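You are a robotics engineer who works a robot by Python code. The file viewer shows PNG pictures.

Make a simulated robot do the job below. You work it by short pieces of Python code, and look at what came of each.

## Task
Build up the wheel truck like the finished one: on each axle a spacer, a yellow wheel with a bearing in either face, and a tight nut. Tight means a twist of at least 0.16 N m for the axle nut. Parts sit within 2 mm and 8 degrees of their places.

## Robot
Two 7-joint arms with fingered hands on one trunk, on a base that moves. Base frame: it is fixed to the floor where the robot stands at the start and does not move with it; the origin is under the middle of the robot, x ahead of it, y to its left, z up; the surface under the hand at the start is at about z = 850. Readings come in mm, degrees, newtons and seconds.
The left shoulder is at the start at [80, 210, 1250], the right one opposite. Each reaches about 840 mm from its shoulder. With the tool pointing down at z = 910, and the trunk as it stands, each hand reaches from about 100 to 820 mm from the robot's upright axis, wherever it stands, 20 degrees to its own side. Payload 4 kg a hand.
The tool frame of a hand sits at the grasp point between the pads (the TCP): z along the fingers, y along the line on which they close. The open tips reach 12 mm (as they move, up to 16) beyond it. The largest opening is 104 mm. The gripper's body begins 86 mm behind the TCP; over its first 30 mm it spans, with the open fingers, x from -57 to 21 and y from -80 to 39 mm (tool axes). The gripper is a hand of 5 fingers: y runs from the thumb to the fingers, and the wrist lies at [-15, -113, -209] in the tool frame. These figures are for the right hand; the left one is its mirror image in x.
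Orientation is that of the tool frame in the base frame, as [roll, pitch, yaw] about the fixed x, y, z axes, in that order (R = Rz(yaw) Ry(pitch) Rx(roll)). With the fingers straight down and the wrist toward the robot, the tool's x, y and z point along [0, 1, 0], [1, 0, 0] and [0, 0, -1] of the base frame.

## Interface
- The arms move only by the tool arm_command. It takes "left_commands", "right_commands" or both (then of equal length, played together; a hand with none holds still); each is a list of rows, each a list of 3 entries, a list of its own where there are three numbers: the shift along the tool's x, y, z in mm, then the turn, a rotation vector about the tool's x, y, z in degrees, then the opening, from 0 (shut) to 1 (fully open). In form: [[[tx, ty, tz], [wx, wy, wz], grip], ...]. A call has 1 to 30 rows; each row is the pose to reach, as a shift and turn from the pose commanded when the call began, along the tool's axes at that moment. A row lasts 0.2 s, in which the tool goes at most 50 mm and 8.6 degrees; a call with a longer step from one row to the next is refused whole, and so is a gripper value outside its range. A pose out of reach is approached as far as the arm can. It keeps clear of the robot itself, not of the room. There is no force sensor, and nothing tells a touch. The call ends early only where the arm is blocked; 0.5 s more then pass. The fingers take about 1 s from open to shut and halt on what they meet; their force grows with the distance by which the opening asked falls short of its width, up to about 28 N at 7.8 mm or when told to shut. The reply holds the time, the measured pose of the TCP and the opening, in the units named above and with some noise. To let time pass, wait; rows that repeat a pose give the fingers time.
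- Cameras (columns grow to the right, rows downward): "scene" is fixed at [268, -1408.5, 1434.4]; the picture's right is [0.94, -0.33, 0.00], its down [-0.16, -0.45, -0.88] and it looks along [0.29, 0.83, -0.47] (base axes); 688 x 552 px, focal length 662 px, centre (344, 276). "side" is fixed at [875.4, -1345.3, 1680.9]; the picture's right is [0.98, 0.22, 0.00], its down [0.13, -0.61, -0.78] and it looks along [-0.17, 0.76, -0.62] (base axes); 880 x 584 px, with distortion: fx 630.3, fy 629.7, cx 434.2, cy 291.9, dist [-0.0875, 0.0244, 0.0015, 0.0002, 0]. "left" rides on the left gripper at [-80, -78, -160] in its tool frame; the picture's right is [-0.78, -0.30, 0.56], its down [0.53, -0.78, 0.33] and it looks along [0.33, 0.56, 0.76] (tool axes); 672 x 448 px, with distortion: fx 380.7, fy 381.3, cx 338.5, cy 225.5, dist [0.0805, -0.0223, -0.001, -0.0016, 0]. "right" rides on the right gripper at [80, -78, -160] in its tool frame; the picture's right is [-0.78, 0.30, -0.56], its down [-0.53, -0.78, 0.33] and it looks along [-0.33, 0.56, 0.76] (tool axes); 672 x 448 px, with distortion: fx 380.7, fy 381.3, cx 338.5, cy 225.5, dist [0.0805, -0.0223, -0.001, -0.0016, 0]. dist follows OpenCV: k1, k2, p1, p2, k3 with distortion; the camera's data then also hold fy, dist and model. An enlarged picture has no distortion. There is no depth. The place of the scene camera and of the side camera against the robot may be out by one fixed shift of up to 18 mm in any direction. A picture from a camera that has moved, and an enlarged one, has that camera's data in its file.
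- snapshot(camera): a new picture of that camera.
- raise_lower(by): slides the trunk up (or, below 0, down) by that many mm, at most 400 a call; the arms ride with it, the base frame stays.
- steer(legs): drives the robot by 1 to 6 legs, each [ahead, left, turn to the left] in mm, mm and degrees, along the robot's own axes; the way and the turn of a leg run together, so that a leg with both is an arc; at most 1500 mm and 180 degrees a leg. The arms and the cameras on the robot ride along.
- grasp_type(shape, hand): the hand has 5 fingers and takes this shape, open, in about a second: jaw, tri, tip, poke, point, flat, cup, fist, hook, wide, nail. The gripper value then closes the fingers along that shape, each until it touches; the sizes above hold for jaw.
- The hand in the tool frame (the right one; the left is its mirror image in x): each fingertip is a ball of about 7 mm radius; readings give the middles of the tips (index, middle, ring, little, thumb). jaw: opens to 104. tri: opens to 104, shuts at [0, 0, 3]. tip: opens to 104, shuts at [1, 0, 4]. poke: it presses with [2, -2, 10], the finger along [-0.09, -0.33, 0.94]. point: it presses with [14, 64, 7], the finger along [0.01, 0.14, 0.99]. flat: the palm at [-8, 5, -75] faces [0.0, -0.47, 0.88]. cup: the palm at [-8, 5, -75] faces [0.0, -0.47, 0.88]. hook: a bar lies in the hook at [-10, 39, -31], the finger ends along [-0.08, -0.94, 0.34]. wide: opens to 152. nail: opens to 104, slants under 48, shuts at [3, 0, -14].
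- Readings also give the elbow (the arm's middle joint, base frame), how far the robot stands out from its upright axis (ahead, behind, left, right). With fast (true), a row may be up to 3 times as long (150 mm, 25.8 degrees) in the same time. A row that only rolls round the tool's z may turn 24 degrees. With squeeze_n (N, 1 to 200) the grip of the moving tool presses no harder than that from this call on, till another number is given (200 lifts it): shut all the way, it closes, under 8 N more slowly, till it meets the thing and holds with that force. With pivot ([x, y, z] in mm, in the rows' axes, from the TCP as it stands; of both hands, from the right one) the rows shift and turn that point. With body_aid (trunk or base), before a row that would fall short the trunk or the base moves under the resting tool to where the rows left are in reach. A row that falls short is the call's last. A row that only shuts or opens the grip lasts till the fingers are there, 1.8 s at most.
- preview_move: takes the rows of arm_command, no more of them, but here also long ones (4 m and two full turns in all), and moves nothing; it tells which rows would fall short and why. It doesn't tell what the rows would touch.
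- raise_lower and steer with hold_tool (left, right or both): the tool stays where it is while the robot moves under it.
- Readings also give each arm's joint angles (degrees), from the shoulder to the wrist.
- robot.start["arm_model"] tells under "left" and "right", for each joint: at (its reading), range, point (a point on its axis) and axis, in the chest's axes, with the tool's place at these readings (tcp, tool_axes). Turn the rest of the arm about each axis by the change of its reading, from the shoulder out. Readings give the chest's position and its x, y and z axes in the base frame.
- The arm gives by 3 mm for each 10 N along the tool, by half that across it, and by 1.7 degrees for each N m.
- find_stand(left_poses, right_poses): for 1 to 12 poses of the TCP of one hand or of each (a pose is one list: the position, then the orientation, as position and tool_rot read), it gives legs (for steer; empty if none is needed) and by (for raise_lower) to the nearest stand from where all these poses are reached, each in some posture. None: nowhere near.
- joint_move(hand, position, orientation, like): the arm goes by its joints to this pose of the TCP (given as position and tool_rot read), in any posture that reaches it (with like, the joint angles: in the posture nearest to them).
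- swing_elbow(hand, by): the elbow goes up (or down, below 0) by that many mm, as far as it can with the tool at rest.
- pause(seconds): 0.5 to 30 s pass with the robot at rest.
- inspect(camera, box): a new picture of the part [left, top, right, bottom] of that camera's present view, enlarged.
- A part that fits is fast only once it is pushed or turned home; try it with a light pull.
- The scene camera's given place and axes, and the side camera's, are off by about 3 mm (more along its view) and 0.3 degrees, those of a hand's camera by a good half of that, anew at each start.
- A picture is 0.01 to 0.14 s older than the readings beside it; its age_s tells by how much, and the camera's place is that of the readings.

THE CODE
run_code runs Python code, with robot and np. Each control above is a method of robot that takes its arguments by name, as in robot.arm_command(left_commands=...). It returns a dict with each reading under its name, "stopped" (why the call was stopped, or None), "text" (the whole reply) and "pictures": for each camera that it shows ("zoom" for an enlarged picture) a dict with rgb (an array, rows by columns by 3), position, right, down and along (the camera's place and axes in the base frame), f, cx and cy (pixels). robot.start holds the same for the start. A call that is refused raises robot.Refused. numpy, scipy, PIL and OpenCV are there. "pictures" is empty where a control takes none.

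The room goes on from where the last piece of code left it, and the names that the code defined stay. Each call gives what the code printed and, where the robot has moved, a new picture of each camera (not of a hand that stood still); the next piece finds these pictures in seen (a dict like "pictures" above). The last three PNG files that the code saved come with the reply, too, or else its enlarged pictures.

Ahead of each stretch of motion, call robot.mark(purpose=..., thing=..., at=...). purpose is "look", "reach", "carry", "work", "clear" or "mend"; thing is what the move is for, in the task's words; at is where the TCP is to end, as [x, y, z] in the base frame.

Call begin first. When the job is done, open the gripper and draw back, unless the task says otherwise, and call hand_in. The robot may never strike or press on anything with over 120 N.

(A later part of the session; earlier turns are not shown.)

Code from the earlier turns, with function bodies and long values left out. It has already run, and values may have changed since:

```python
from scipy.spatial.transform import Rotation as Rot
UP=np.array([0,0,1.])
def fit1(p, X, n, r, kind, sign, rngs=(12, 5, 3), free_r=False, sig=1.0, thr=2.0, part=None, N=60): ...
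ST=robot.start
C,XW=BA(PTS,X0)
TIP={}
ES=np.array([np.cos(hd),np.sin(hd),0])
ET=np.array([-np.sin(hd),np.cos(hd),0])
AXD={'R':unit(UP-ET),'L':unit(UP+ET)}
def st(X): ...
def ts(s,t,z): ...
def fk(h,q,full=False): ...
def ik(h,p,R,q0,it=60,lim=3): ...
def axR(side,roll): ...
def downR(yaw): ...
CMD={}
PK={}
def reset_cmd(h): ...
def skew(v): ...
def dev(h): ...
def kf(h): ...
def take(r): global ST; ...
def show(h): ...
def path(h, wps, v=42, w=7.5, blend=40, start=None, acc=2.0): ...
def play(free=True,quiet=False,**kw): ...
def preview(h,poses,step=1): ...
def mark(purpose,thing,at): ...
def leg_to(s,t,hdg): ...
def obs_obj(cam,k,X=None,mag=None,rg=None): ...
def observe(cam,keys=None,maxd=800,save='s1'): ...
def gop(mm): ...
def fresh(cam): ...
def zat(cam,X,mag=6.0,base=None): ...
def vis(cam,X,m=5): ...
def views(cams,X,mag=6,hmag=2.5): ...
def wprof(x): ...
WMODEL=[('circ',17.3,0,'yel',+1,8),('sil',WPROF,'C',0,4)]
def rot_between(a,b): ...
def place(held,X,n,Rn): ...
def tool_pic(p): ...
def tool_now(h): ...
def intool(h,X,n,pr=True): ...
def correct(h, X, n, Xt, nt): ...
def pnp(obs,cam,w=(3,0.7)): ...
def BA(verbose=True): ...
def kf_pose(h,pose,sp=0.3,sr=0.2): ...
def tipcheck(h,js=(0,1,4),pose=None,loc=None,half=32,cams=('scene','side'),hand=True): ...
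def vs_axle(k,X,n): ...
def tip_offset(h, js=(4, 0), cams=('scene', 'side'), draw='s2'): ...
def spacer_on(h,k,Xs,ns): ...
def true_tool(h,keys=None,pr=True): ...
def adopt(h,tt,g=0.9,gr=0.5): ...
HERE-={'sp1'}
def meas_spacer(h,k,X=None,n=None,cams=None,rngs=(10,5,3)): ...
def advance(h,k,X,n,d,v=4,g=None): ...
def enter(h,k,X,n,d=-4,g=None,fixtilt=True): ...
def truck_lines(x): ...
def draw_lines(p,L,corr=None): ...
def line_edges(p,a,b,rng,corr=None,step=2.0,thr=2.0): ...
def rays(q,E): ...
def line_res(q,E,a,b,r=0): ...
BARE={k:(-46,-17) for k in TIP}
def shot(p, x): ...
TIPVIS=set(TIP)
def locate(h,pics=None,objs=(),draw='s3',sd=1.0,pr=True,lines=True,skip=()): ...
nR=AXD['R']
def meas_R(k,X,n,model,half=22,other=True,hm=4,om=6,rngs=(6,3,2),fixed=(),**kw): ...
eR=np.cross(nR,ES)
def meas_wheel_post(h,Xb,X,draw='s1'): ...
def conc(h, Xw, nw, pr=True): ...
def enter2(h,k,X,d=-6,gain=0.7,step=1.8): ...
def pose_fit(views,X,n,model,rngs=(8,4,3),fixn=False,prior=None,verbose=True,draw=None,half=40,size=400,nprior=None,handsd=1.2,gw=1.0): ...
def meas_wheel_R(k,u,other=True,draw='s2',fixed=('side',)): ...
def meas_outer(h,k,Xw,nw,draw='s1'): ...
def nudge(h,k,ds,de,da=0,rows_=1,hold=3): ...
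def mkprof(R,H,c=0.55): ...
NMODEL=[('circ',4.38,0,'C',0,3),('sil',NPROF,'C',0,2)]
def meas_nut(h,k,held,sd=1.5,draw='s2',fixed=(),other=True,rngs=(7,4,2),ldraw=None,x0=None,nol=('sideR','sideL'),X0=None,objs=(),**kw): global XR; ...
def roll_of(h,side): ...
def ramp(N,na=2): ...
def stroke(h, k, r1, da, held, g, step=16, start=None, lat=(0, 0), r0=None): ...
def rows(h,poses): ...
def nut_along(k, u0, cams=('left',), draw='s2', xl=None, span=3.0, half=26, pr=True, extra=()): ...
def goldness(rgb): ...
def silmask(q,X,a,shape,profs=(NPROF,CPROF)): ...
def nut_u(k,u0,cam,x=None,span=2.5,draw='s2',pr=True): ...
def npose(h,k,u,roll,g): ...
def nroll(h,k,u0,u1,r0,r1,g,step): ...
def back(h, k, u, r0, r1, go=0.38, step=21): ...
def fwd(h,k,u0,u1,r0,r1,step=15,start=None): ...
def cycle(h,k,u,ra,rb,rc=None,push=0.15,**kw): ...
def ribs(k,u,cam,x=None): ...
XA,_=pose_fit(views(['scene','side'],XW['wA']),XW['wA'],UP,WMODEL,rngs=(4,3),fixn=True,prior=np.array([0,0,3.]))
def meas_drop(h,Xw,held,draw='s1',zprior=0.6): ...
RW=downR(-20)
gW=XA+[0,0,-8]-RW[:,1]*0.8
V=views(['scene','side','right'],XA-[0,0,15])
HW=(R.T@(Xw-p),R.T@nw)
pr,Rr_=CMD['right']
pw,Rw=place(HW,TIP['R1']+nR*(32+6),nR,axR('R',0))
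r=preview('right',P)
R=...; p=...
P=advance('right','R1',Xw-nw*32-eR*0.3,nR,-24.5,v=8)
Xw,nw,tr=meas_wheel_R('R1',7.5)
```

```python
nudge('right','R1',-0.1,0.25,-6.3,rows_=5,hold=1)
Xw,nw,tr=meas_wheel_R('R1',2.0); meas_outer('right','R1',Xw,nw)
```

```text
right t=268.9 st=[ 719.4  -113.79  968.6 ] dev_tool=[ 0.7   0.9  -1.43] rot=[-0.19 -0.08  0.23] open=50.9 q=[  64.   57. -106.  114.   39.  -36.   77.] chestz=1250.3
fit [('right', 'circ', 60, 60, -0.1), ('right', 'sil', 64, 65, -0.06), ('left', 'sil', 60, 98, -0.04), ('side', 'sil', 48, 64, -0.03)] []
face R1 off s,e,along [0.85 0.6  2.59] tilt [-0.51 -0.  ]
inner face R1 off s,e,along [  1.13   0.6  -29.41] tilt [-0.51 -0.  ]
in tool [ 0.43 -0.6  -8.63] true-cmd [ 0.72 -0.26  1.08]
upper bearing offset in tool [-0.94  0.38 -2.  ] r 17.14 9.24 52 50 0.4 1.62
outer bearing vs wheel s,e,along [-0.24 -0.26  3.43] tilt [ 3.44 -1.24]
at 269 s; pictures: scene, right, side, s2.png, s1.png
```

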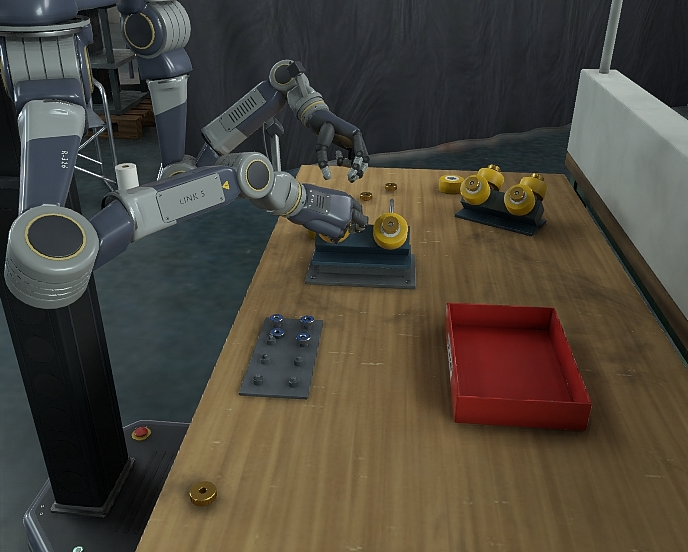

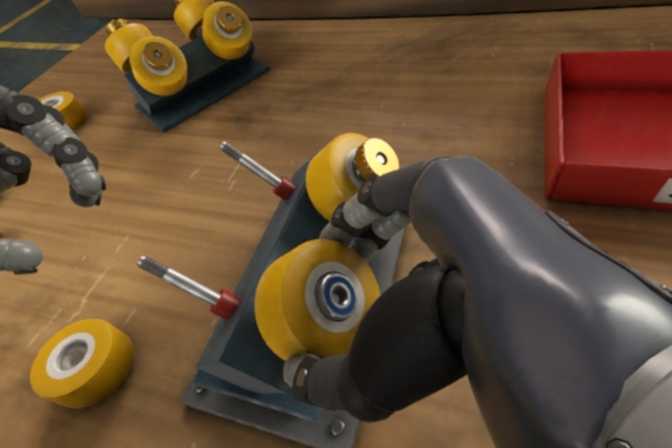

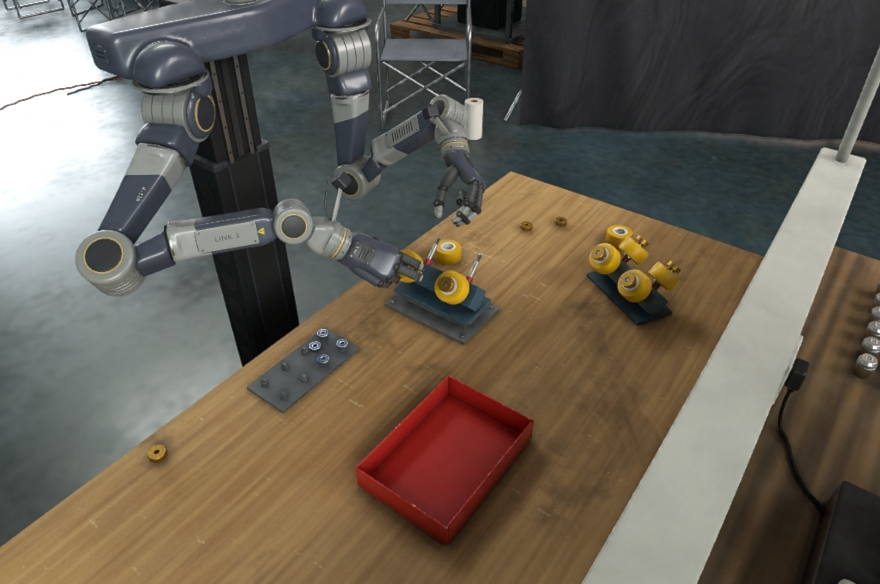

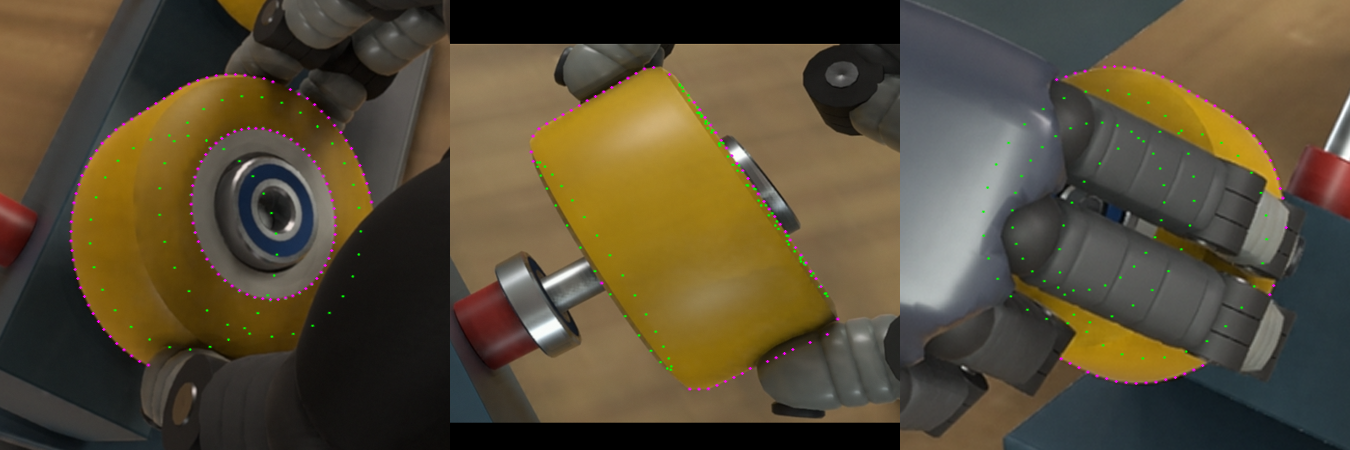

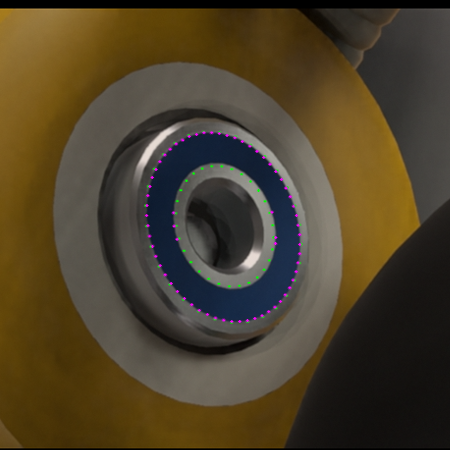

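```python
nudge('right','R1',-0.9,-0.4,0.0)
Xw,nw,tr=meas_wheel_R('R1',2.5); meas_outer('right','R1',Xw,nw)
```

```text
right t=269.8 st=[ 719.64 -114.56  968.9 ] dev_tool=[ 0.77  2.04 -2.18] rot=[-0.19 -0.08  0.23] open=50.9 q=[  65.   57. -106.  114.   39.  -36.   77.] chestz=1250.3
fit [('right', 'circ', 11, 60, -0.07), ('right', 'sil', 29, 69, -0.02), ('left', 'sil', 54, 92, -0.1), ('side', 'sil', 48, 64, -0.04)] []
face R1 off s,e,along [0.   0.54 3.47] tilt [-0.6   0.51]
inner face R1 off s,e,along [  0.34   0.26 -28.52] tilt [-0.6   0.51]
in tool [-0.5   0.5  -5.41] true-cmd [-0.33 -2.27  4.86]
upper bearing offset in tool [-0.51 -0.08 -2.  ] r 17.1 9.35 60 60 0.21 0.25
outer bearing vs wheel s,e,along [-0.43 -0.15  2.68] tilt [0.14 0.34]
at 270 s; pictures: scene, side, s2.png, s1.png
```

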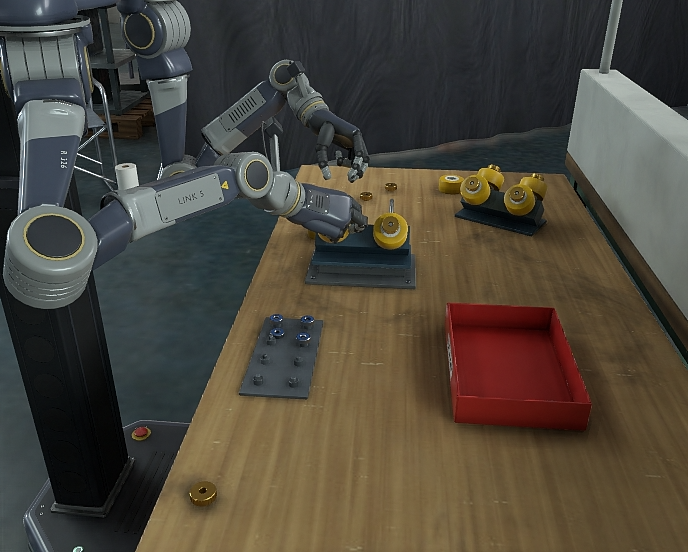

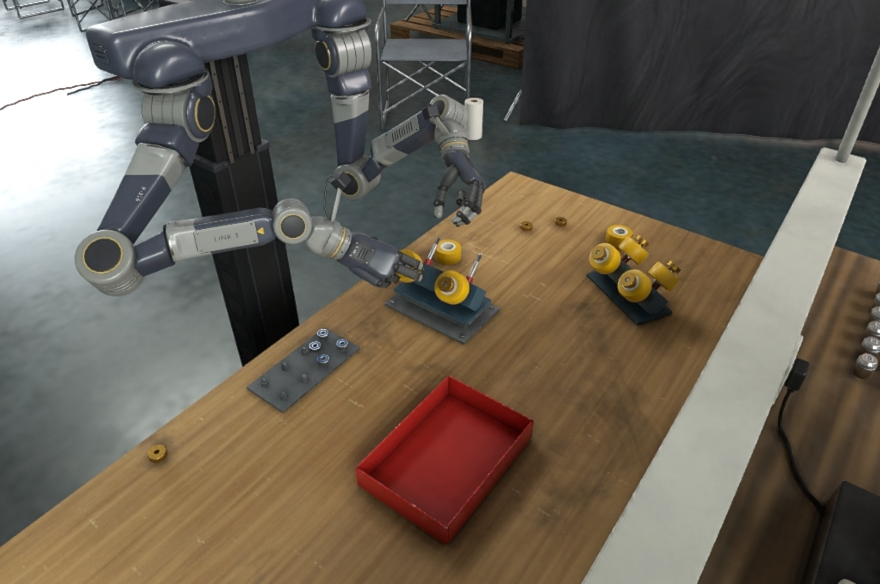

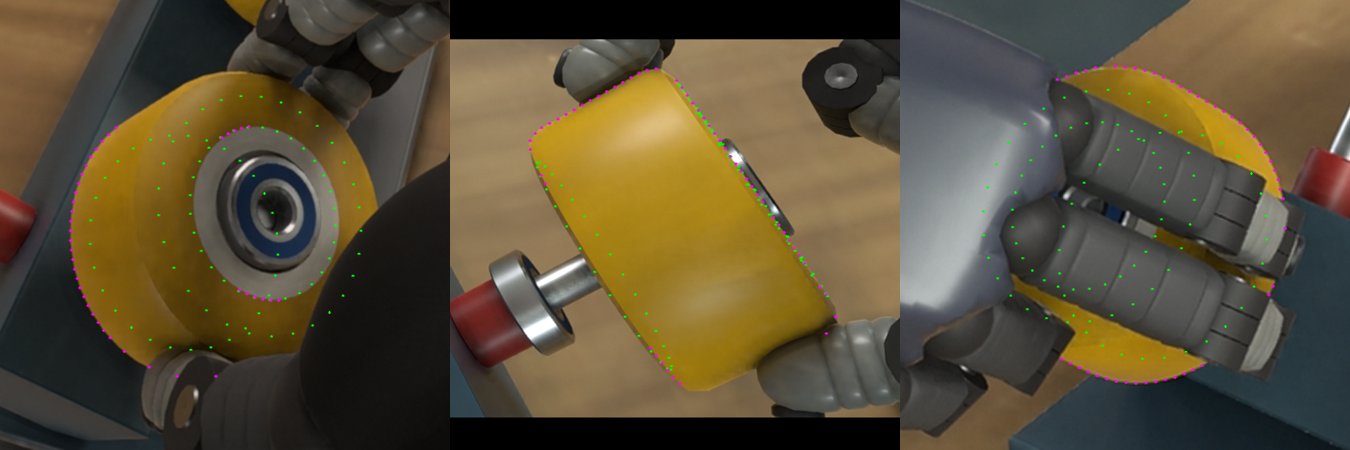

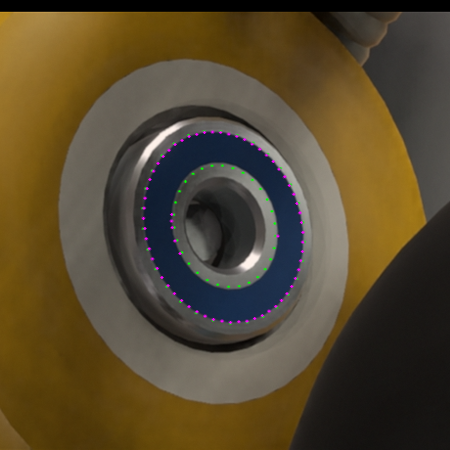

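```python
def meas_wheel(h,k,u,obs=None,fixed=('side',),draw='s2'):
    a=AXD[k[0]]; X=TIP[k]+a*u; V=[zat(h,X-a*12,2.3)]
    if obs: xl,tl=locate(obs,draw=None,pr=False,skip=[k]); V.append(shot(zat(obs,X-a*16,4),xl))
    V+=views(fixed,X); Xw,nw=pose_fit(V,X,a,WMODEL,rngs=(10,5,3),gw=8,draw=draw,half=45,size=450,handsd=2.0)
    print('face',end=' '); vs_axle(k,Xw,nw); print('inner face',end=' '); vs_axle(k,Xw-nw*32,nw); p,R=CMD[h]; print('vs cmd',R.T@(Xw-p)); conc(h,Xw,nw); return Xw,nw
mark('carry','yellow wheel onto the near right axle',CMD['right'][0]-nR*18)
nudge('right','R1',-0.2,-0.2,-5.0,rows_=4,hold=1)
Xw,nw=meas_wheel('right','R1',-1.7,obs='left'); meas_outer('right','R1',Xw,nw)
```

```text
right t=270.9 st=[ 719.42 -111.15  964.  ] dev_tool=[-0.09  2.03 -1.3 ] rot=[-0.32 -0.08  0.16] open=50.9 q=[  64.   56. -106.  114.   38.  -36.   77.] chestz=1250.3
fit [('right', 'circ', 60, 60, -0.09), ('right', 'sil', 66, 67, -0.06), ('left', 'sil', 68, 97, -0.07), ('side', 'sil', 48, 61, -0.04)] [[ 0.77 -1.43  0.  ]]
face R1 off s,e,along [ 0.16 -0.96 -1.86] tilt [-0.41  0.3 ]
inner face R1 off s,e,along [  0.39  -1.13 -33.85] tilt [-0.41  0.3 ]
vs cmd [  0.02   0.52 -10.12]
upper bearing offset in tool [ 0.45  0.11 -2.  ] r 17.02 9.32 59 60 0.43 0.24
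outer bearing vs wheel s,e,along [0.34 0.21 1.54] tilt [-0.08  0.62]
at 271 s; pictures: scene, right, side, s2.png, s1.png
```

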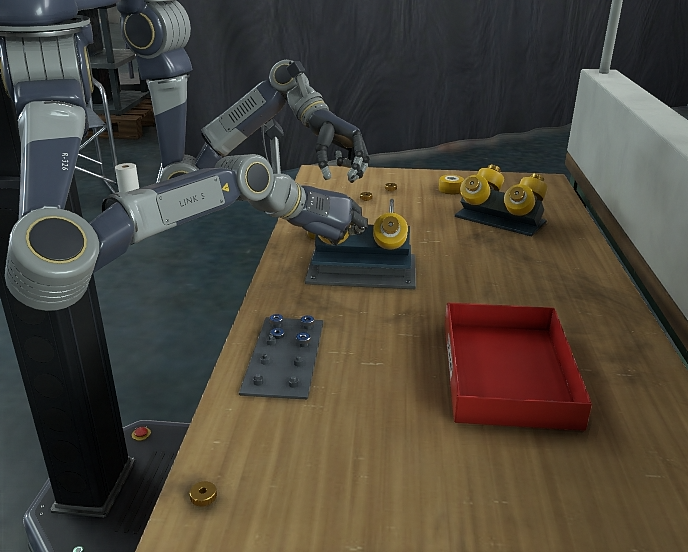

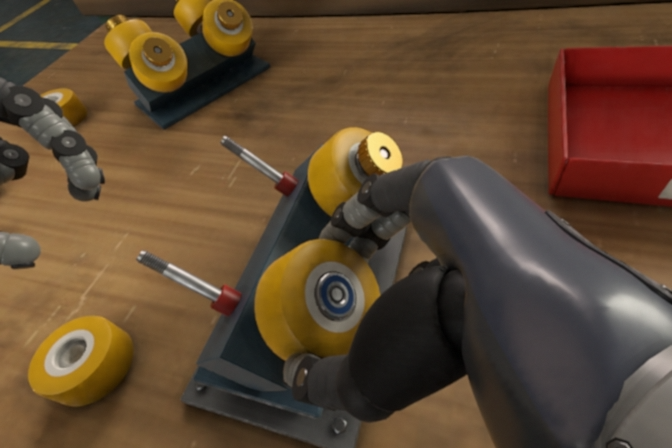

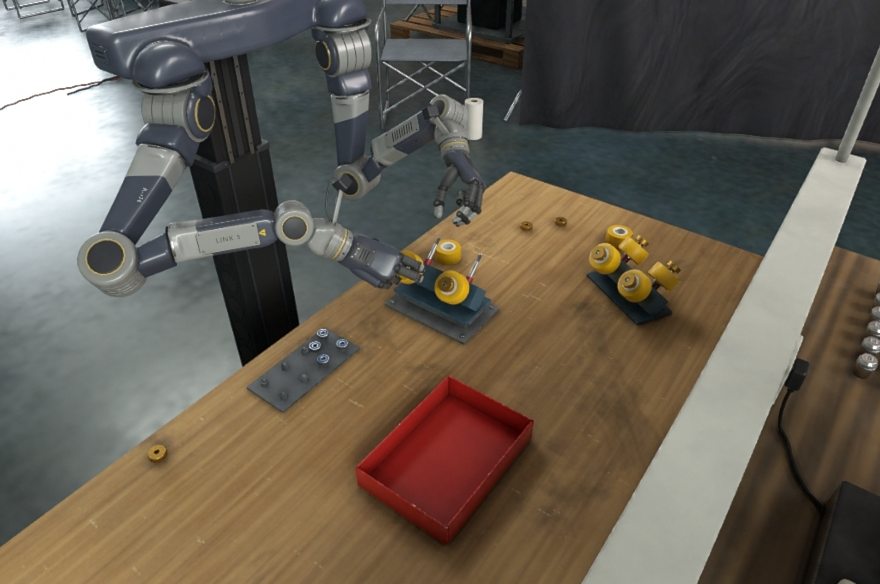

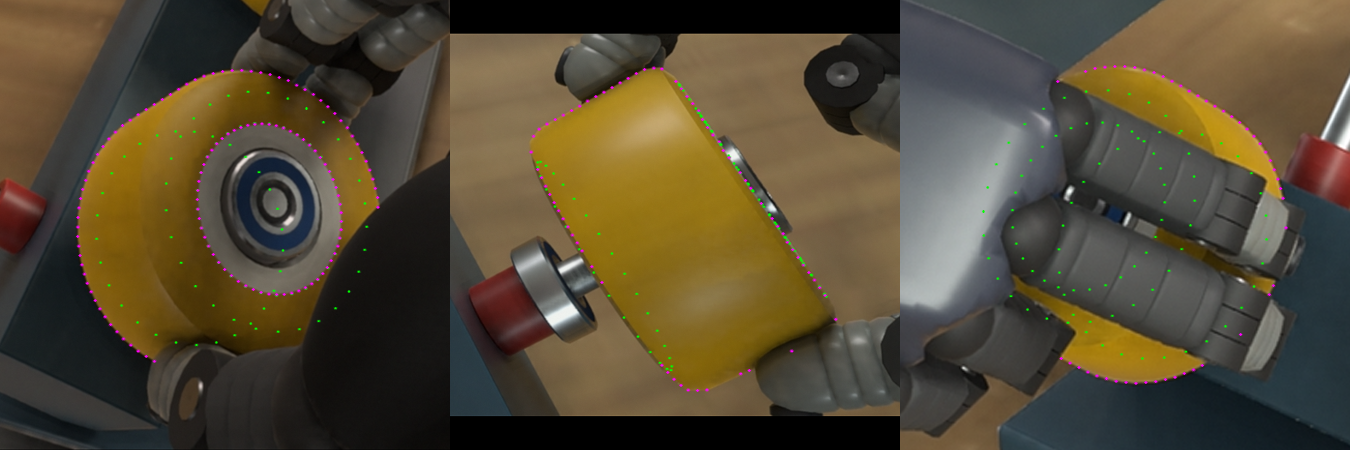

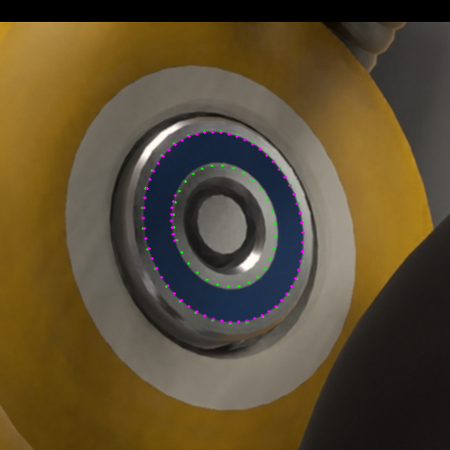

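```python
mark('work','push the wheel home on the inner bearing',CMD['right'][0]-nR*16.5)
p,R=CMD['right']; p1=p-ES*0.3+eR*0.7-nR*2.0
play(right=[(p1,R,0)]+[(p1-nR*14.3*u_,R,0) for u_ in np.arange(1,8)/7],free=False)
Xw,nw=meas_wheel('right','R1',-14.5,obs='left'); meas_outer('right','R1',Xw,nw)
```

```text
right t=272.8 st=[ 718.88 -101.41  954.7 ] dev_tool=[-0.49  1.82 -4.14] rot=[-0.32 -0.18  0.16] open=50.9 q=[  63.   53. -106.  113.   34.  -37.   78.] chestz=1249.2
fit [('right', 'circ', 60, 60, -0.1), ('right', 'sil', 63, 66, -0.05), ('left', 'sil', 55, 90, -0.06), ('side', 'sil', 48, 56, -0.03)] [[-0.38  0.02 -0.46]]
face R1 off s,e,along [ -0.32  -0.2  -14.84] tilt [-0.55  0.01]
inner face R1 off s,e,along [ -0.02  -0.21 -46.84] tilt [-0.55  0.01]
vs cmd [  0.08   0.35 -13.44]
upper bearing offset in tool [-0.24  0.42 -2.  ] r 17.0 9.28 53 51 0.28 0.23
outer bearing vs wheel s,e,along [ 0.68 -0.53  1.4 ] tilt [0.22 0.32]
at 273 s; pictures: scene, right, side, s2.png, s1.png
```

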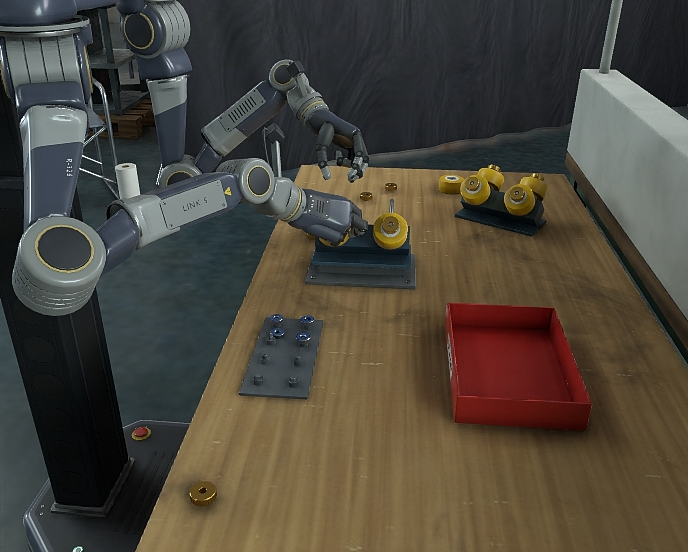

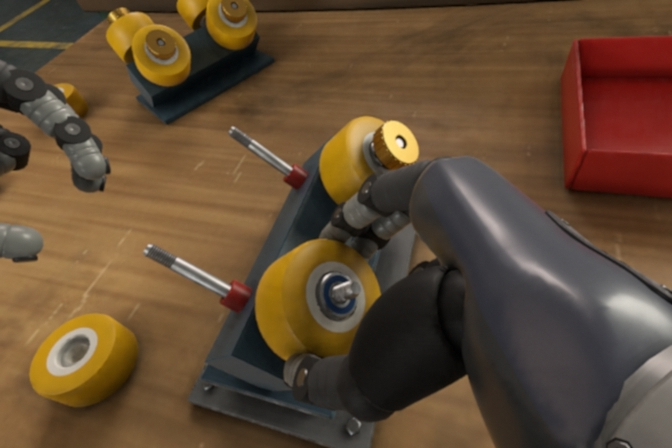

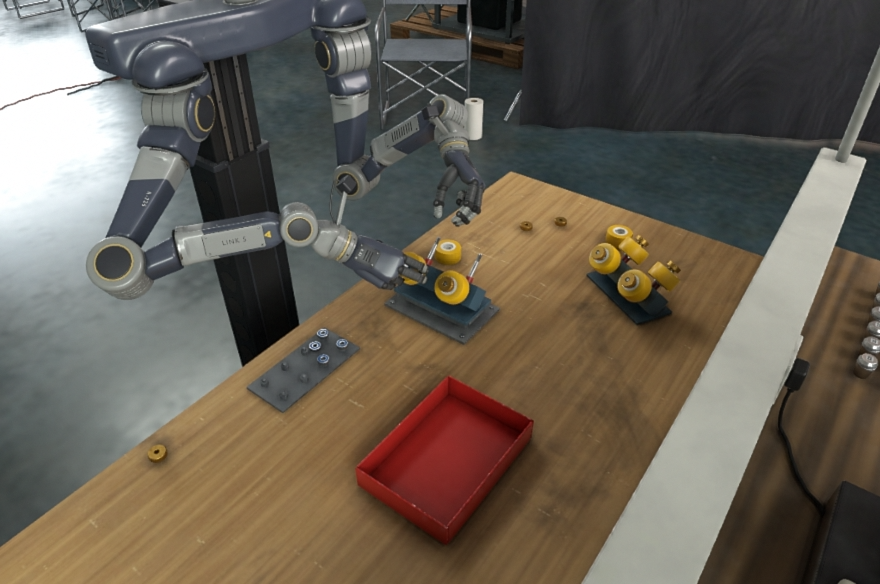

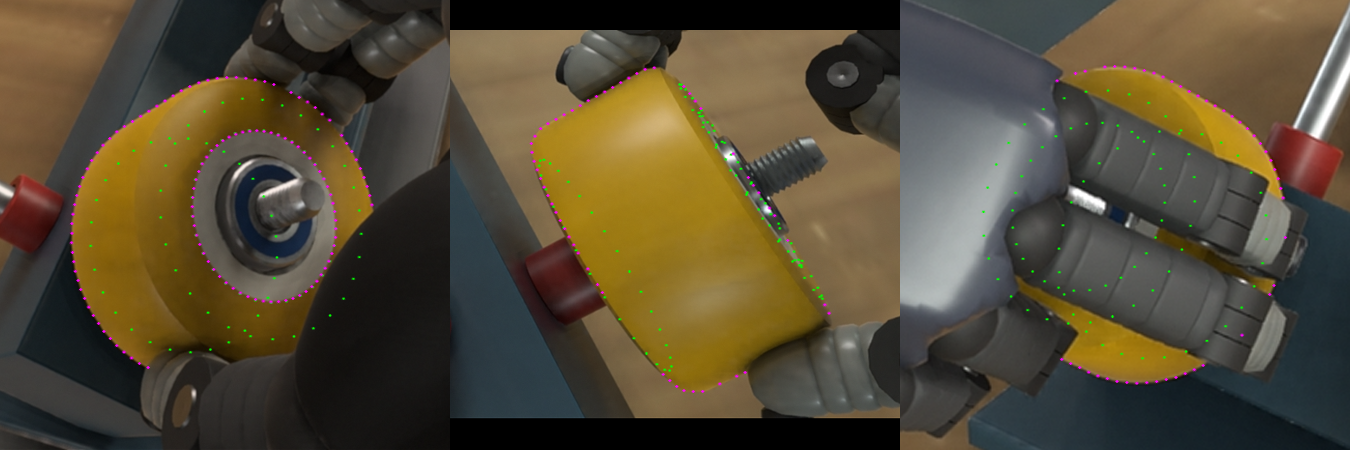

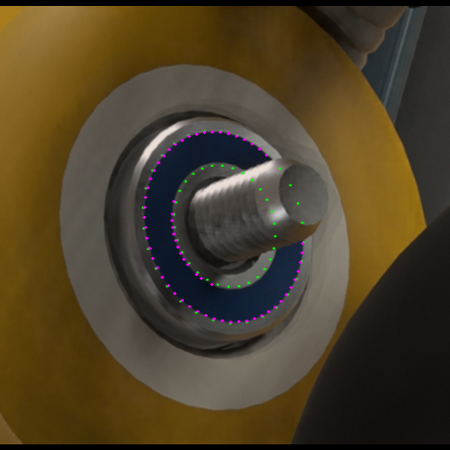

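```python
pr,Rr_=CMD['right']; pu=pr+nR*3
RN=downR(-35); gN=XW['n1']+[0,0,-0.2]-RN[:,1]*0.8
P0_=[(pu,Rr_,0),(pu,Rr_,0.68)]
P=path('right',[(pu+nR*70,Rr_,0.68),(gN+[0,0,85]+ET*25,RN,0.44),(gN+[0,0,25],RN,0.42)],blend=[25,45],start=P0_[-1])
r=preview('right',P0_+P+[(gN,RN,.42)])
if 'every row' in r['text']:
    mark('clear','yellow wheel on the near right axle',pu+nR*55); play(right=P0_,free=False,quiet=True)
    mark('reach','axle nut',P[-1][0]); play(right=P+[P[-1]])
    z=shot(zat('right',XW['n1']-UP*4,5),np.zeros(6)); a,b=tool_pic(zat('right',XW['n1'],5))
    F=fit1(z,XW['n1'],UP,4.35,'C',0,(20,8,3),True)
    Xs,_=pose_fit([z],F['X'],UP,NMODEL,rngs=(6,4,2),fixn=True,gw=8,draw='s1',half=24,size=500,prior=UP*0.15); d=XW['n1']-Xs
    print('true-read',st(d),'true-cmd',st(a+d-CMD['right'][0])); print(st(tip_offset('right',js=(4,0,1))))
```

```text
every row is in reach
right fingertips at the last pose, as now bent (base frame): [[331.0, -858.0, 860.0], [315.0, -867.0, 860.0], [282.0, -843.0, 929.0], [272.0, -849.0, 934.0], [288.0, -804.0, 861.0]]
right t=278.0 st=[ 621.09 -634.56  888.7 ] dev_tool=[-0.41 -0.55 -0.6 ] rot=[-0.   -0.    0.18] open=44.3 q=[ 103.   87. -120.   95.   51.  -31.   52.] chestz=1248.9
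fit [('right', 'circ', 55, 60, -0.04), ('right', 'sil', 75, 97, -0.07)] []
true-read [ 0.36  1.76 -1.47] true-cmd [-0.53  0.38 -0.78]
scene 4 [2.57 1.72 0.67] 10.12 0.44 False
scene 0 [3.05 1.15 0.14] 9.42 0.57 False
scene 1 [-1.65 -1.31 -0.67] 6.3 0.17 True
side 4 [ 0.4  -0.56 -0.55] 7.41 0.12 False
side 0 [-2.2  -5.44  0.45] 11.16 0.97 False
side 1 [-0.17 -1.52 -0.24] 7.17 0.39 False
[-1.44 -1.13 -0.59]
at 278 s; pictures: scene, right, side, s1.png, s2.png
```

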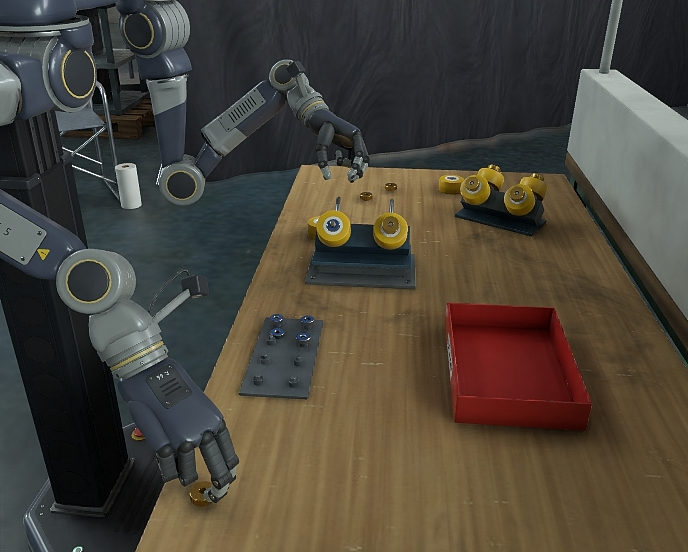

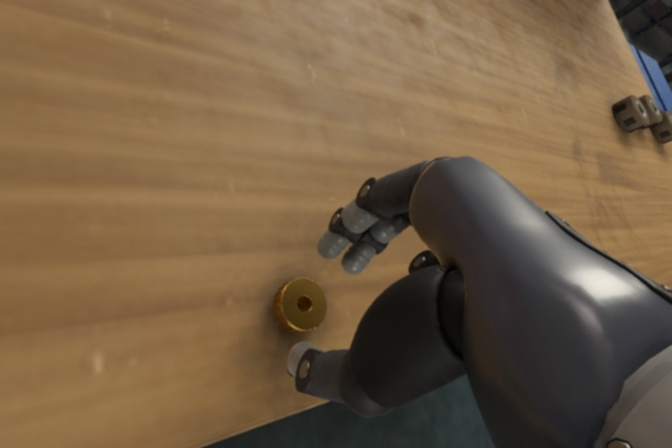

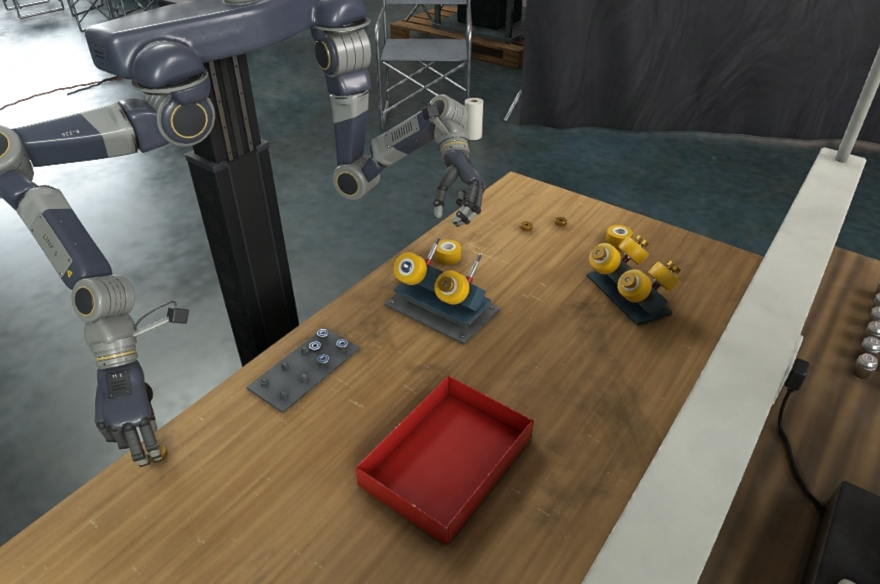

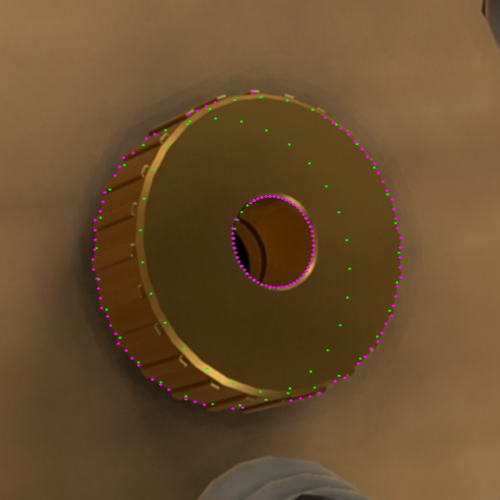

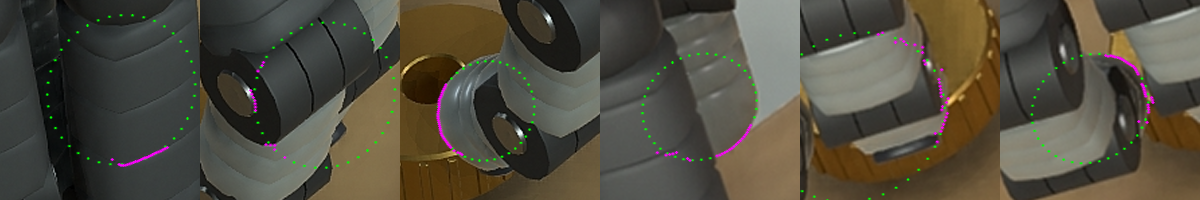

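```python
CMD['right']=(CMD['right'][0]+ts(-0.7,0.0,-0.7),CMD['right'][1])
mark('reach','axle nut',gN); play(right=path('right',[(gN,RN,0.38)],v=12),free=False); play(right=[(gN,RN,0.0)],squeeze_n=12,free=False); print(ST['right_fingertips'])
HERE.discard('n1')
def nut_in_hand(h,Xt,draw='s1'):
    z0=zat(h,Xt-UP*4,5); a,b=tool_pic(z0); z=shot(z0,np.zeros(6))
    F=fit1(z,Xt,UP,4.35,'C',0,(20,8,3),True)
    Xs,_=pose_fit([z],F['X'],UP,NMODEL,rngs=(6,4,2),fixn=True,gw=8,draw=draw,half=24,size=500,prior=UP*0.15); return (b.T@(Xs-a),np.array([0,0,-1.]))
HN=nut_in_hand('right',XW['n1']); print(HN)
ph,Rh=place(HN,TIP['R1']+nR*(13.7+6.5),nR,axR('R',-80))
p,R=CMD['right']
P=path('right',[(p+UP*60,R,None),(ph+nR*50,Rh,None),(ph,Rh,None)],v=42,w=7.5,blend=[35,30])
Q=P[::2]+[P[-1]]+nroll('right','R1',6,6,-80,110,0,22)
r=preview('right',Q)
Rc=np.array(ST['chest axes']).T; pc=np.array(ST['chest position']); q=np.array(ST['right_joint angles'])
for p_,R_,g in Q:
    q,err,pts=ik('right',Rc.T@(p_-pc),Rc.T@R_,q,it=14); print(np.round(q),round(err,2),st(pc+Rc@pts[3]))
```

```text
right t=279.0 st=[ 623.4  -636.04  864.1 ] dev_tool=[-0.29  2.2  -1.  ] rot=[-0.1  -0.    0.18] open=39.6 q=[ 103.   83. -121.   92.   47.  -30.   52.] chestz=1248.9
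right t=280.3 st=[ 623.36 -635.95  864.1 ] dev_tool=[-0.23  2.11 -1.  ] rot=[-0.   -0.    0.18] open=25.4 q=[ 103.   83. -121.   92.   47.  -30.   53.] chestz=1248.9
[[9.1, 19.3, 3.3], [-9.1, 16.9, 3.7], [-24.5, -7.3, -56.3], [-36.1, -8.0, -64.2], [-0.1, -21.5, 3.3]]
fit [('right', 'circ', 29, 60, -0.04), ('right', 'sil', 66, 94, -0.08)] []
(array([ 1.36, -1.81,  0.2 ]), array([ 0.,  0., -1.]))
right hand would fall short: row 17, 18, 19, 20, 21, 22 (row 17: the arm would meet the robot's body; short by 1.0 mm and 20.0 degrees; another posture of the arm reaches the last pose; with body_aid the robot looks for a place from which the rows are in reach)
right fingertips at the last pose, as now bent (base frame): [[603.0, -420.0, 962.0], [591.0, -408.0, 967.0], [575.0, -425.0, 1029.0], [566.0, -423.0, 1037.0], [620.0, -396.0, 990.0]]
[ 103.   84. -121.   93.   48.  -31.   53.] 0.0 [ 258.57 -569.3  1230.21]
[ 104.   95. -120.  100.   62.  -25.   46.] 0.0 [ 252.88 -565.54 1287.63]
[ 100.  104. -129.  105.   84.   -6.   26.] 0.0 [ 274.25 -562.02 1332.57]
[ 104.   98. -124.  106.  136.  -11.  -38.] 0.0 [ 254.45 -564.01 1300.47]
[ 104.   91. -119.  107.  147.  -20.  -58.] 0.0 [ 252.09 -567.52 1263.56]
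[ 102.   81. -113.  105.  141.  -31.  -61.] 0.0 [ 261.62 -568.04 1209.11]
[  96.   72. -107.  102.  138.  -41.  -66.] 0.0 [ 293.23 -564.68 1160.72]
[  86.   64. -100.   97.  137.  -50.  -70.] 0.0 [ 341.83 -553.76 1120.33]
[ 72.  58. -92.  90. 137. -59. -76.] 0.0 [ 402.09 -531.35 1090.78]
[ 60.  52. -88.  83. 134. -61. -81.] 0.0 [ 443.15 -497.07 1062.97]
[ 59.  49. -86.  83. 130. -62. -81.] 0.0 [ 442.01 -487.2  1051.6 ]
[ 61.  46. -88.  85. 126. -57. -74.] 0.0 [ 427.95 -480.91 1039.18]
[ 68.  46. -95.  94. 119. -44. -54.] 0.0 [ 404.69 -491.12 1041.25]
[  70.   55. -105.  103.  107.  -24.  -21.] 0.0 [ 408.23 -524.28 1082.35]
[  49.   94. -132.  110.  124.   18.   12.] 0.0 [ 527.8  -518.63 1283.92]
[  36.  107. -138.  115.  157.   26.   13.] 0.0 [ 562.51 -463.52 1350.99]
[  29.  117. -144.  114.  161.   18.   37.] 26.42 [ 564.41 -422.42 1400.02]
[  28.  121. -144.  109.  161.   -0.   59.] 52.89 [ 558.3  -411.13 1417.79]
[  22.  120. -132.  107.  100.  -30.  145.] 0.0 [ 573.95 -392.96 1410.05]
[  23.  114. -124.   98.  116.  -47.  144.] 0.0 [ 584.73 -408.15 1380.5 ]
[  24.  108. -119.   90.  124.  -60.  149.] 0.0 [ 594.75 -415.06 1351.96]
[  24.  105. -117.   86.  125.  -66.  152.] 0.0 [ 598.62 -420.19 1334.23]
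at 280 s; pictures: scene, right, side, s1.png
```

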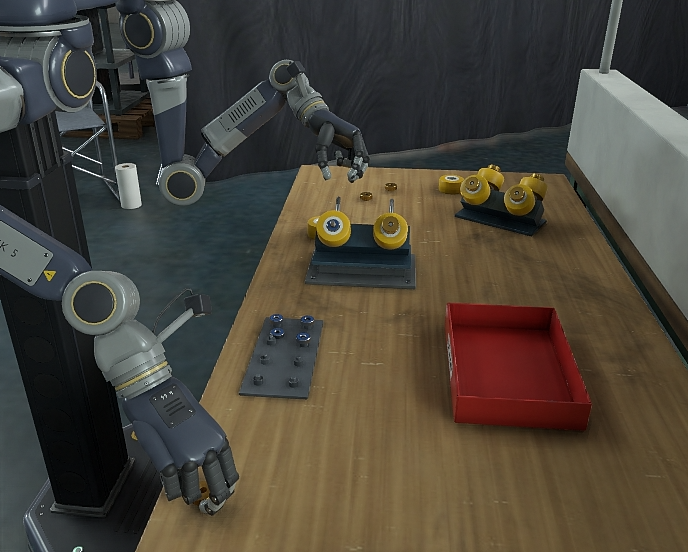

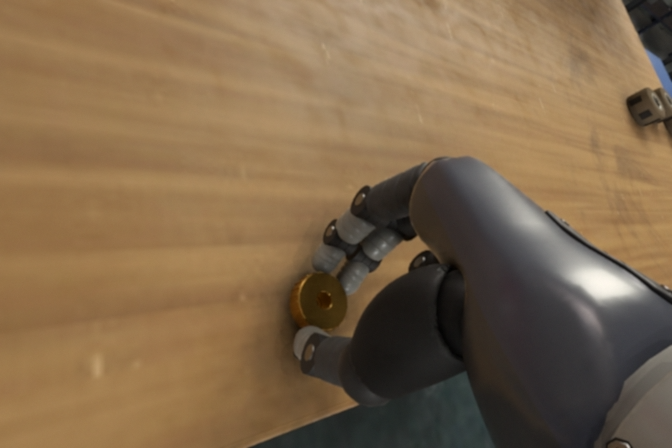

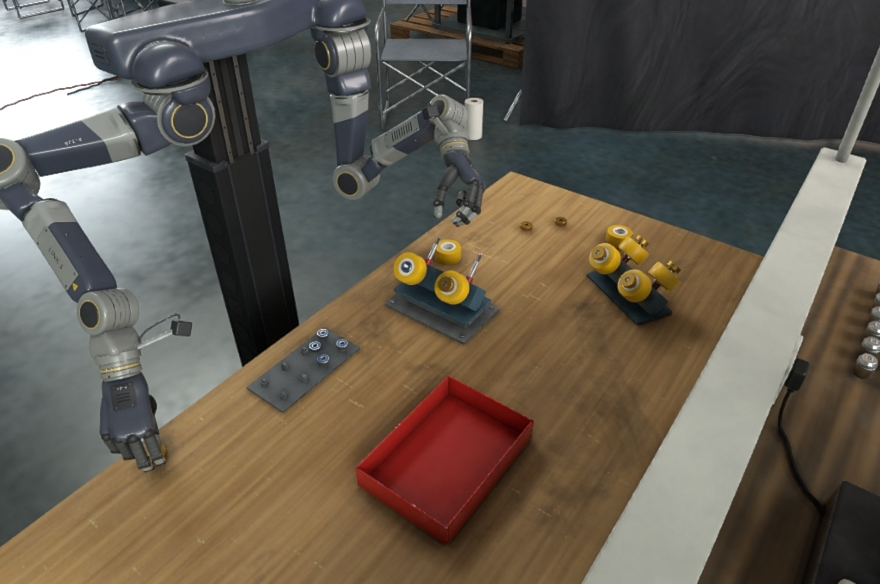

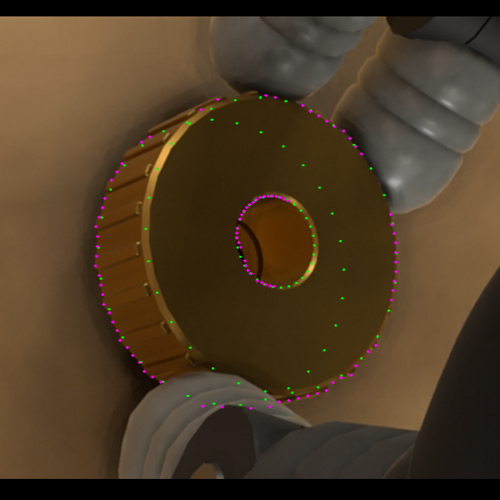

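```python
def toC(p,R): return Rc.T@(p-pc),Rc.T@R
S=nroll('right','R1',6,6,-80,110,0,22)
for q0 in ([45,30,-45,90,105,-70,-70],[35,25,-20,90,95,-80,-60],[52,38,-65,88,115,-65,-75]):
    q=np.array(q0,float); print('---')
    for p_,R_,g in S[::2]:
        q,err,pts=ik('right',*toC(p_,R_),q,it=13); print(np.round(q),round(err,2),np.round(st(pc+Rc@pts[3])))
pl_=CMD['right'][0]+UP*70; qa,err,_=ik('right',*toC(pl_,CMD['right'][1]),np.array(ST['right_joint angles']),it=12); print(qa)
qb,err,_=ik('right',*toC(ph+nR*55,Rh),np.array([45,30,-45,90,105,-70,-70.]),it=12); print(qb,err)
for w in np.linspace(0,1,11):
    p_,R_,pts,_=fk('right',qa+(qb-qa)*w,True); print(np.round(st(pc+Rc@p_)),np.round(st(Rc@R_[:,2]),2),'elbow',np.round(st(pc+Rc@pts[3])),'wrist',np.round(st(pc+Rc@pts[5])))
```

```text
---
[ 48.  25. -52.  85.  98. -78. -65.] 0.0 [ 409. -378.  971.]
[ 58.  11. -56. 103.  70. -69. -23.] 0.0 [ 357. -331.  953.]
[ 51.  11. -59. 115.  35. -73.  35.] 0.0 [ 360. -329.  952.]
[ 31.  28. -54. 113.  26. -97.  91.] 0.0 [ 450. -365.  980.]
[  24.   49.  -57.   98.   51. -112.  137.] 0.0 [ 537. -390. 1044.]
[  24.   59.  -63.   86.   71. -111.  158.] 0.0 [ 567. -405. 1087.]
---
[ 31.  19. -28.  85.  89. -86. -65.] 0.0 [ 411. -334.  960.]
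[ 34.   8. -28. 103.  67. -74. -25.] 0.0 [ 359. -303.  949.]
[ 28.   7. -32. 115.  33. -76.  31.] 0.0 [ 358. -301.  949.]
[  16.   22.  -34.  113.   19. -101.   83.] 0.0 [ 436. -321.  965.]
[  24.   49.  -57.   98.   51. -112.  137.] 0.0 [ 537. -390. 1044.]
[  24.   59.  -63.   86.   71. -111.  158.] 0.0 [ 567. -405. 1087.]
---
[ 58.  34. -72.  85. 110. -68. -68.] 0.0 [ 413. -430.  996.]
[ 74.  28. -86. 103.  82. -52. -18.] 0.0 [ 362. -423.  984.]
[ 67.  24. -83. 115.  40. -64.  47.] 0.0 [ 373. -400.  974.]
[ 37.  34. -64. 113.  31. -94.  97.] 0.0 [ 461. -396.  996.]
[  25.   50.  -59.   98.   52. -111.  138.] 0.0 [ 539. -395. 1048.]
[  24.   59.  -63.   86.   71. -111.  158.] 0.0 [ 567. -404. 1086.]
[ 103.42   94.72 -117.63   98.11   59.72  -32.26   49.78]
[ 49.61  33.24 -48.38  84.55 105.4  -86.19 -65.55] 5.6141255187263213e-08
[ 622. -635.  933.] [ 0. -0. -1.] elbow [ 255. -567. 1283.] wrist [ 520. -582. 1142.]
[ 671. -591.  936.] [-0.    0.03 -1.  ] elbow [ 281. -576. 1249.] wrist [ 563. -561. 1146.]
[ 711. -540.  940.] [-0.01  0.07 -1.  ] elbow [ 308. -578. 1214.] wrist [ 599. -539. 1151.]
[ 740. -486.  947.] [-0.02  0.12 -0.99] elbow [ 336. -575. 1180.] wrist [ 629. -516. 1156.]
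[ 759. -430.  956.] [-0.03  0.17 -0.98] elbow [ 362. -564. 1147.] wrist [ 654. -495. 1159.]
[ 769. -375.  966.] [-0.03  0.24 -0.97] elbow [ 385. -548. 1115.] wrist [ 673. -475. 1160.]
[ 771. -323.  978.] [-0.03  0.31 -0.95] elbow [ 405. -527. 1085.] wrist [ 689. -457. 1157.]
[ 765. -276.  991.] [-0.03  0.39 -0.92] elbow [ 420. -501. 1058.] wrist [ 700. -441. 1150.]
[ 754. -234. 1004.] [-0.02  0.49 -0.87] elbow [ 430. -473. 1032.] wrist [ 709. -427. 1137.]
[ 738. -199. 1016.] [-0.01  0.6  -0.8 ] elbow [ 434. -442. 1010.] wrist [ 713. -413. 1118.]
[ 719. -170. 1027.] [ 0.    0.71 -0.71] elbow [ 432. -410.  991.] wrist [ 714. -399. 1094.]
at 280 s; pictures: none, as the robot has not moved
```

```python
def jmove(h,p,R,like=None):
    kw=dict(hand=h,position=[float(x) for x in p],orientation=[float(x) for x in Rot.from_matrix(R).as_euler('xyz',degrees=True)])
    if like is not None: kw['like']=[float(x) for x in like]
    r=take(robot.joint_move(**kw))
    if r['stopped']: print(r['text']); reset_cmd(h); raise RuntimeError('stopped')
    CMD[h]=(np.array(p,float),R); PK[h]=np.diag([0.6**2]*3+[np.radians(0.15)**2]*3); show(h); return r
p,R=CMD['right']
mark('carry','axle nut',ph)
play(right=path('right',[(p+UP*60,R,None)],v=30,acc=1),free=False,quiet=True)
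jmove('right',ph+nR*50,Rh,qb)
P=path('right',[(ph,Rh,None)],v=20); play(right=P+[P[-1]],free=False)
Xn,nn_,tr=meas_nut('right','R1',HN,ldraw='s3')
```

```text
Traceback (most recent call last):
  File "code142", line 11, in <module>
    jmove('right',ph+nR*50,Rh,qb)
    ~~~~~^^^^^^^^^^^^^^^^^^^^^^^^
  File "code142", line 5, in jmove
    r=take(robot.joint_move(**kw))
           ~~~~~~~~~~~~~~~~^^^^^^
Refused: it found no way there; nothing moved
at 281 s; pictures: scene, right, side
```

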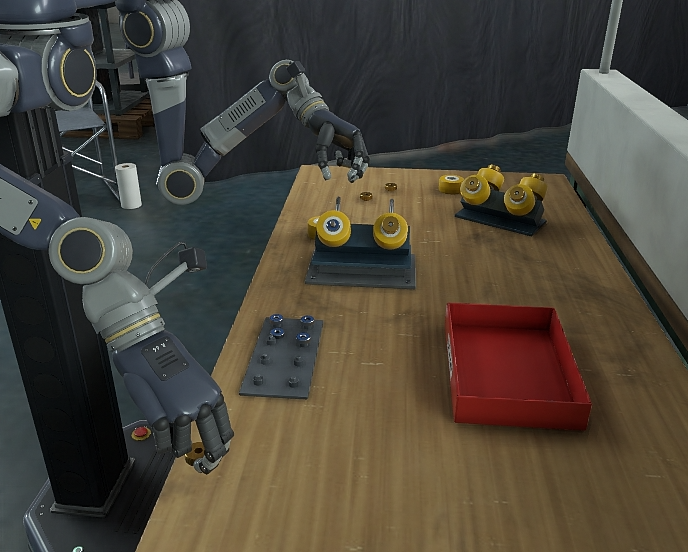

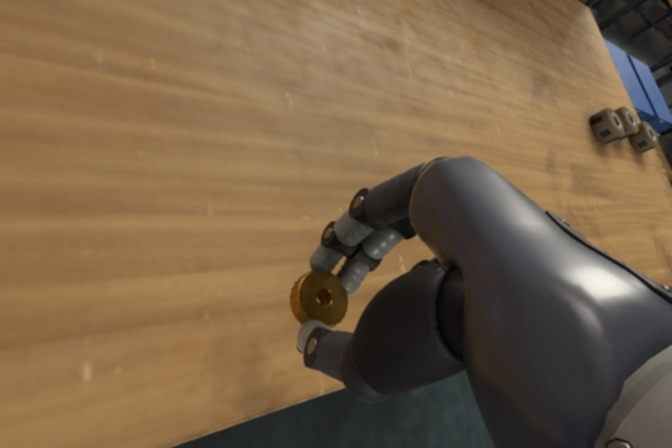

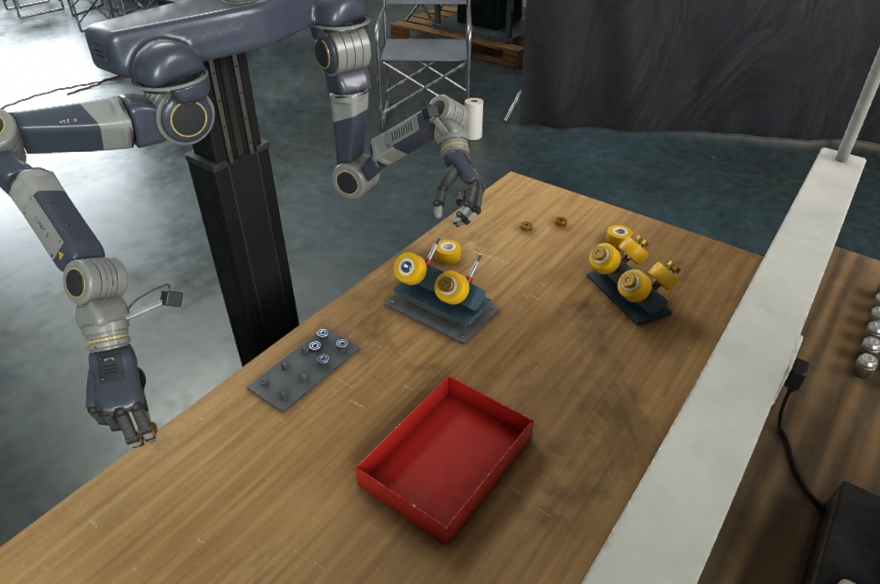

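```python
done=False
for d in (80,120):
    pt=ph+nR*d; qb2,err,_=ik('right',*toC(pt,Rh),qb,it=12)
    try: jmove('right',pt,Rh,qb2); done=True; print('ok',d); break
    except robot.Refused as e: print(d,e)
print(ST['right_joint angles'])
```

```text
80 it found no way there; nothing moved
120 it found no way there; nothing moved
[103.9, 92.5, -117.9, 97.4, 57.3, -32.1, 49.9]
at 281 s; pictures: scene, side
```

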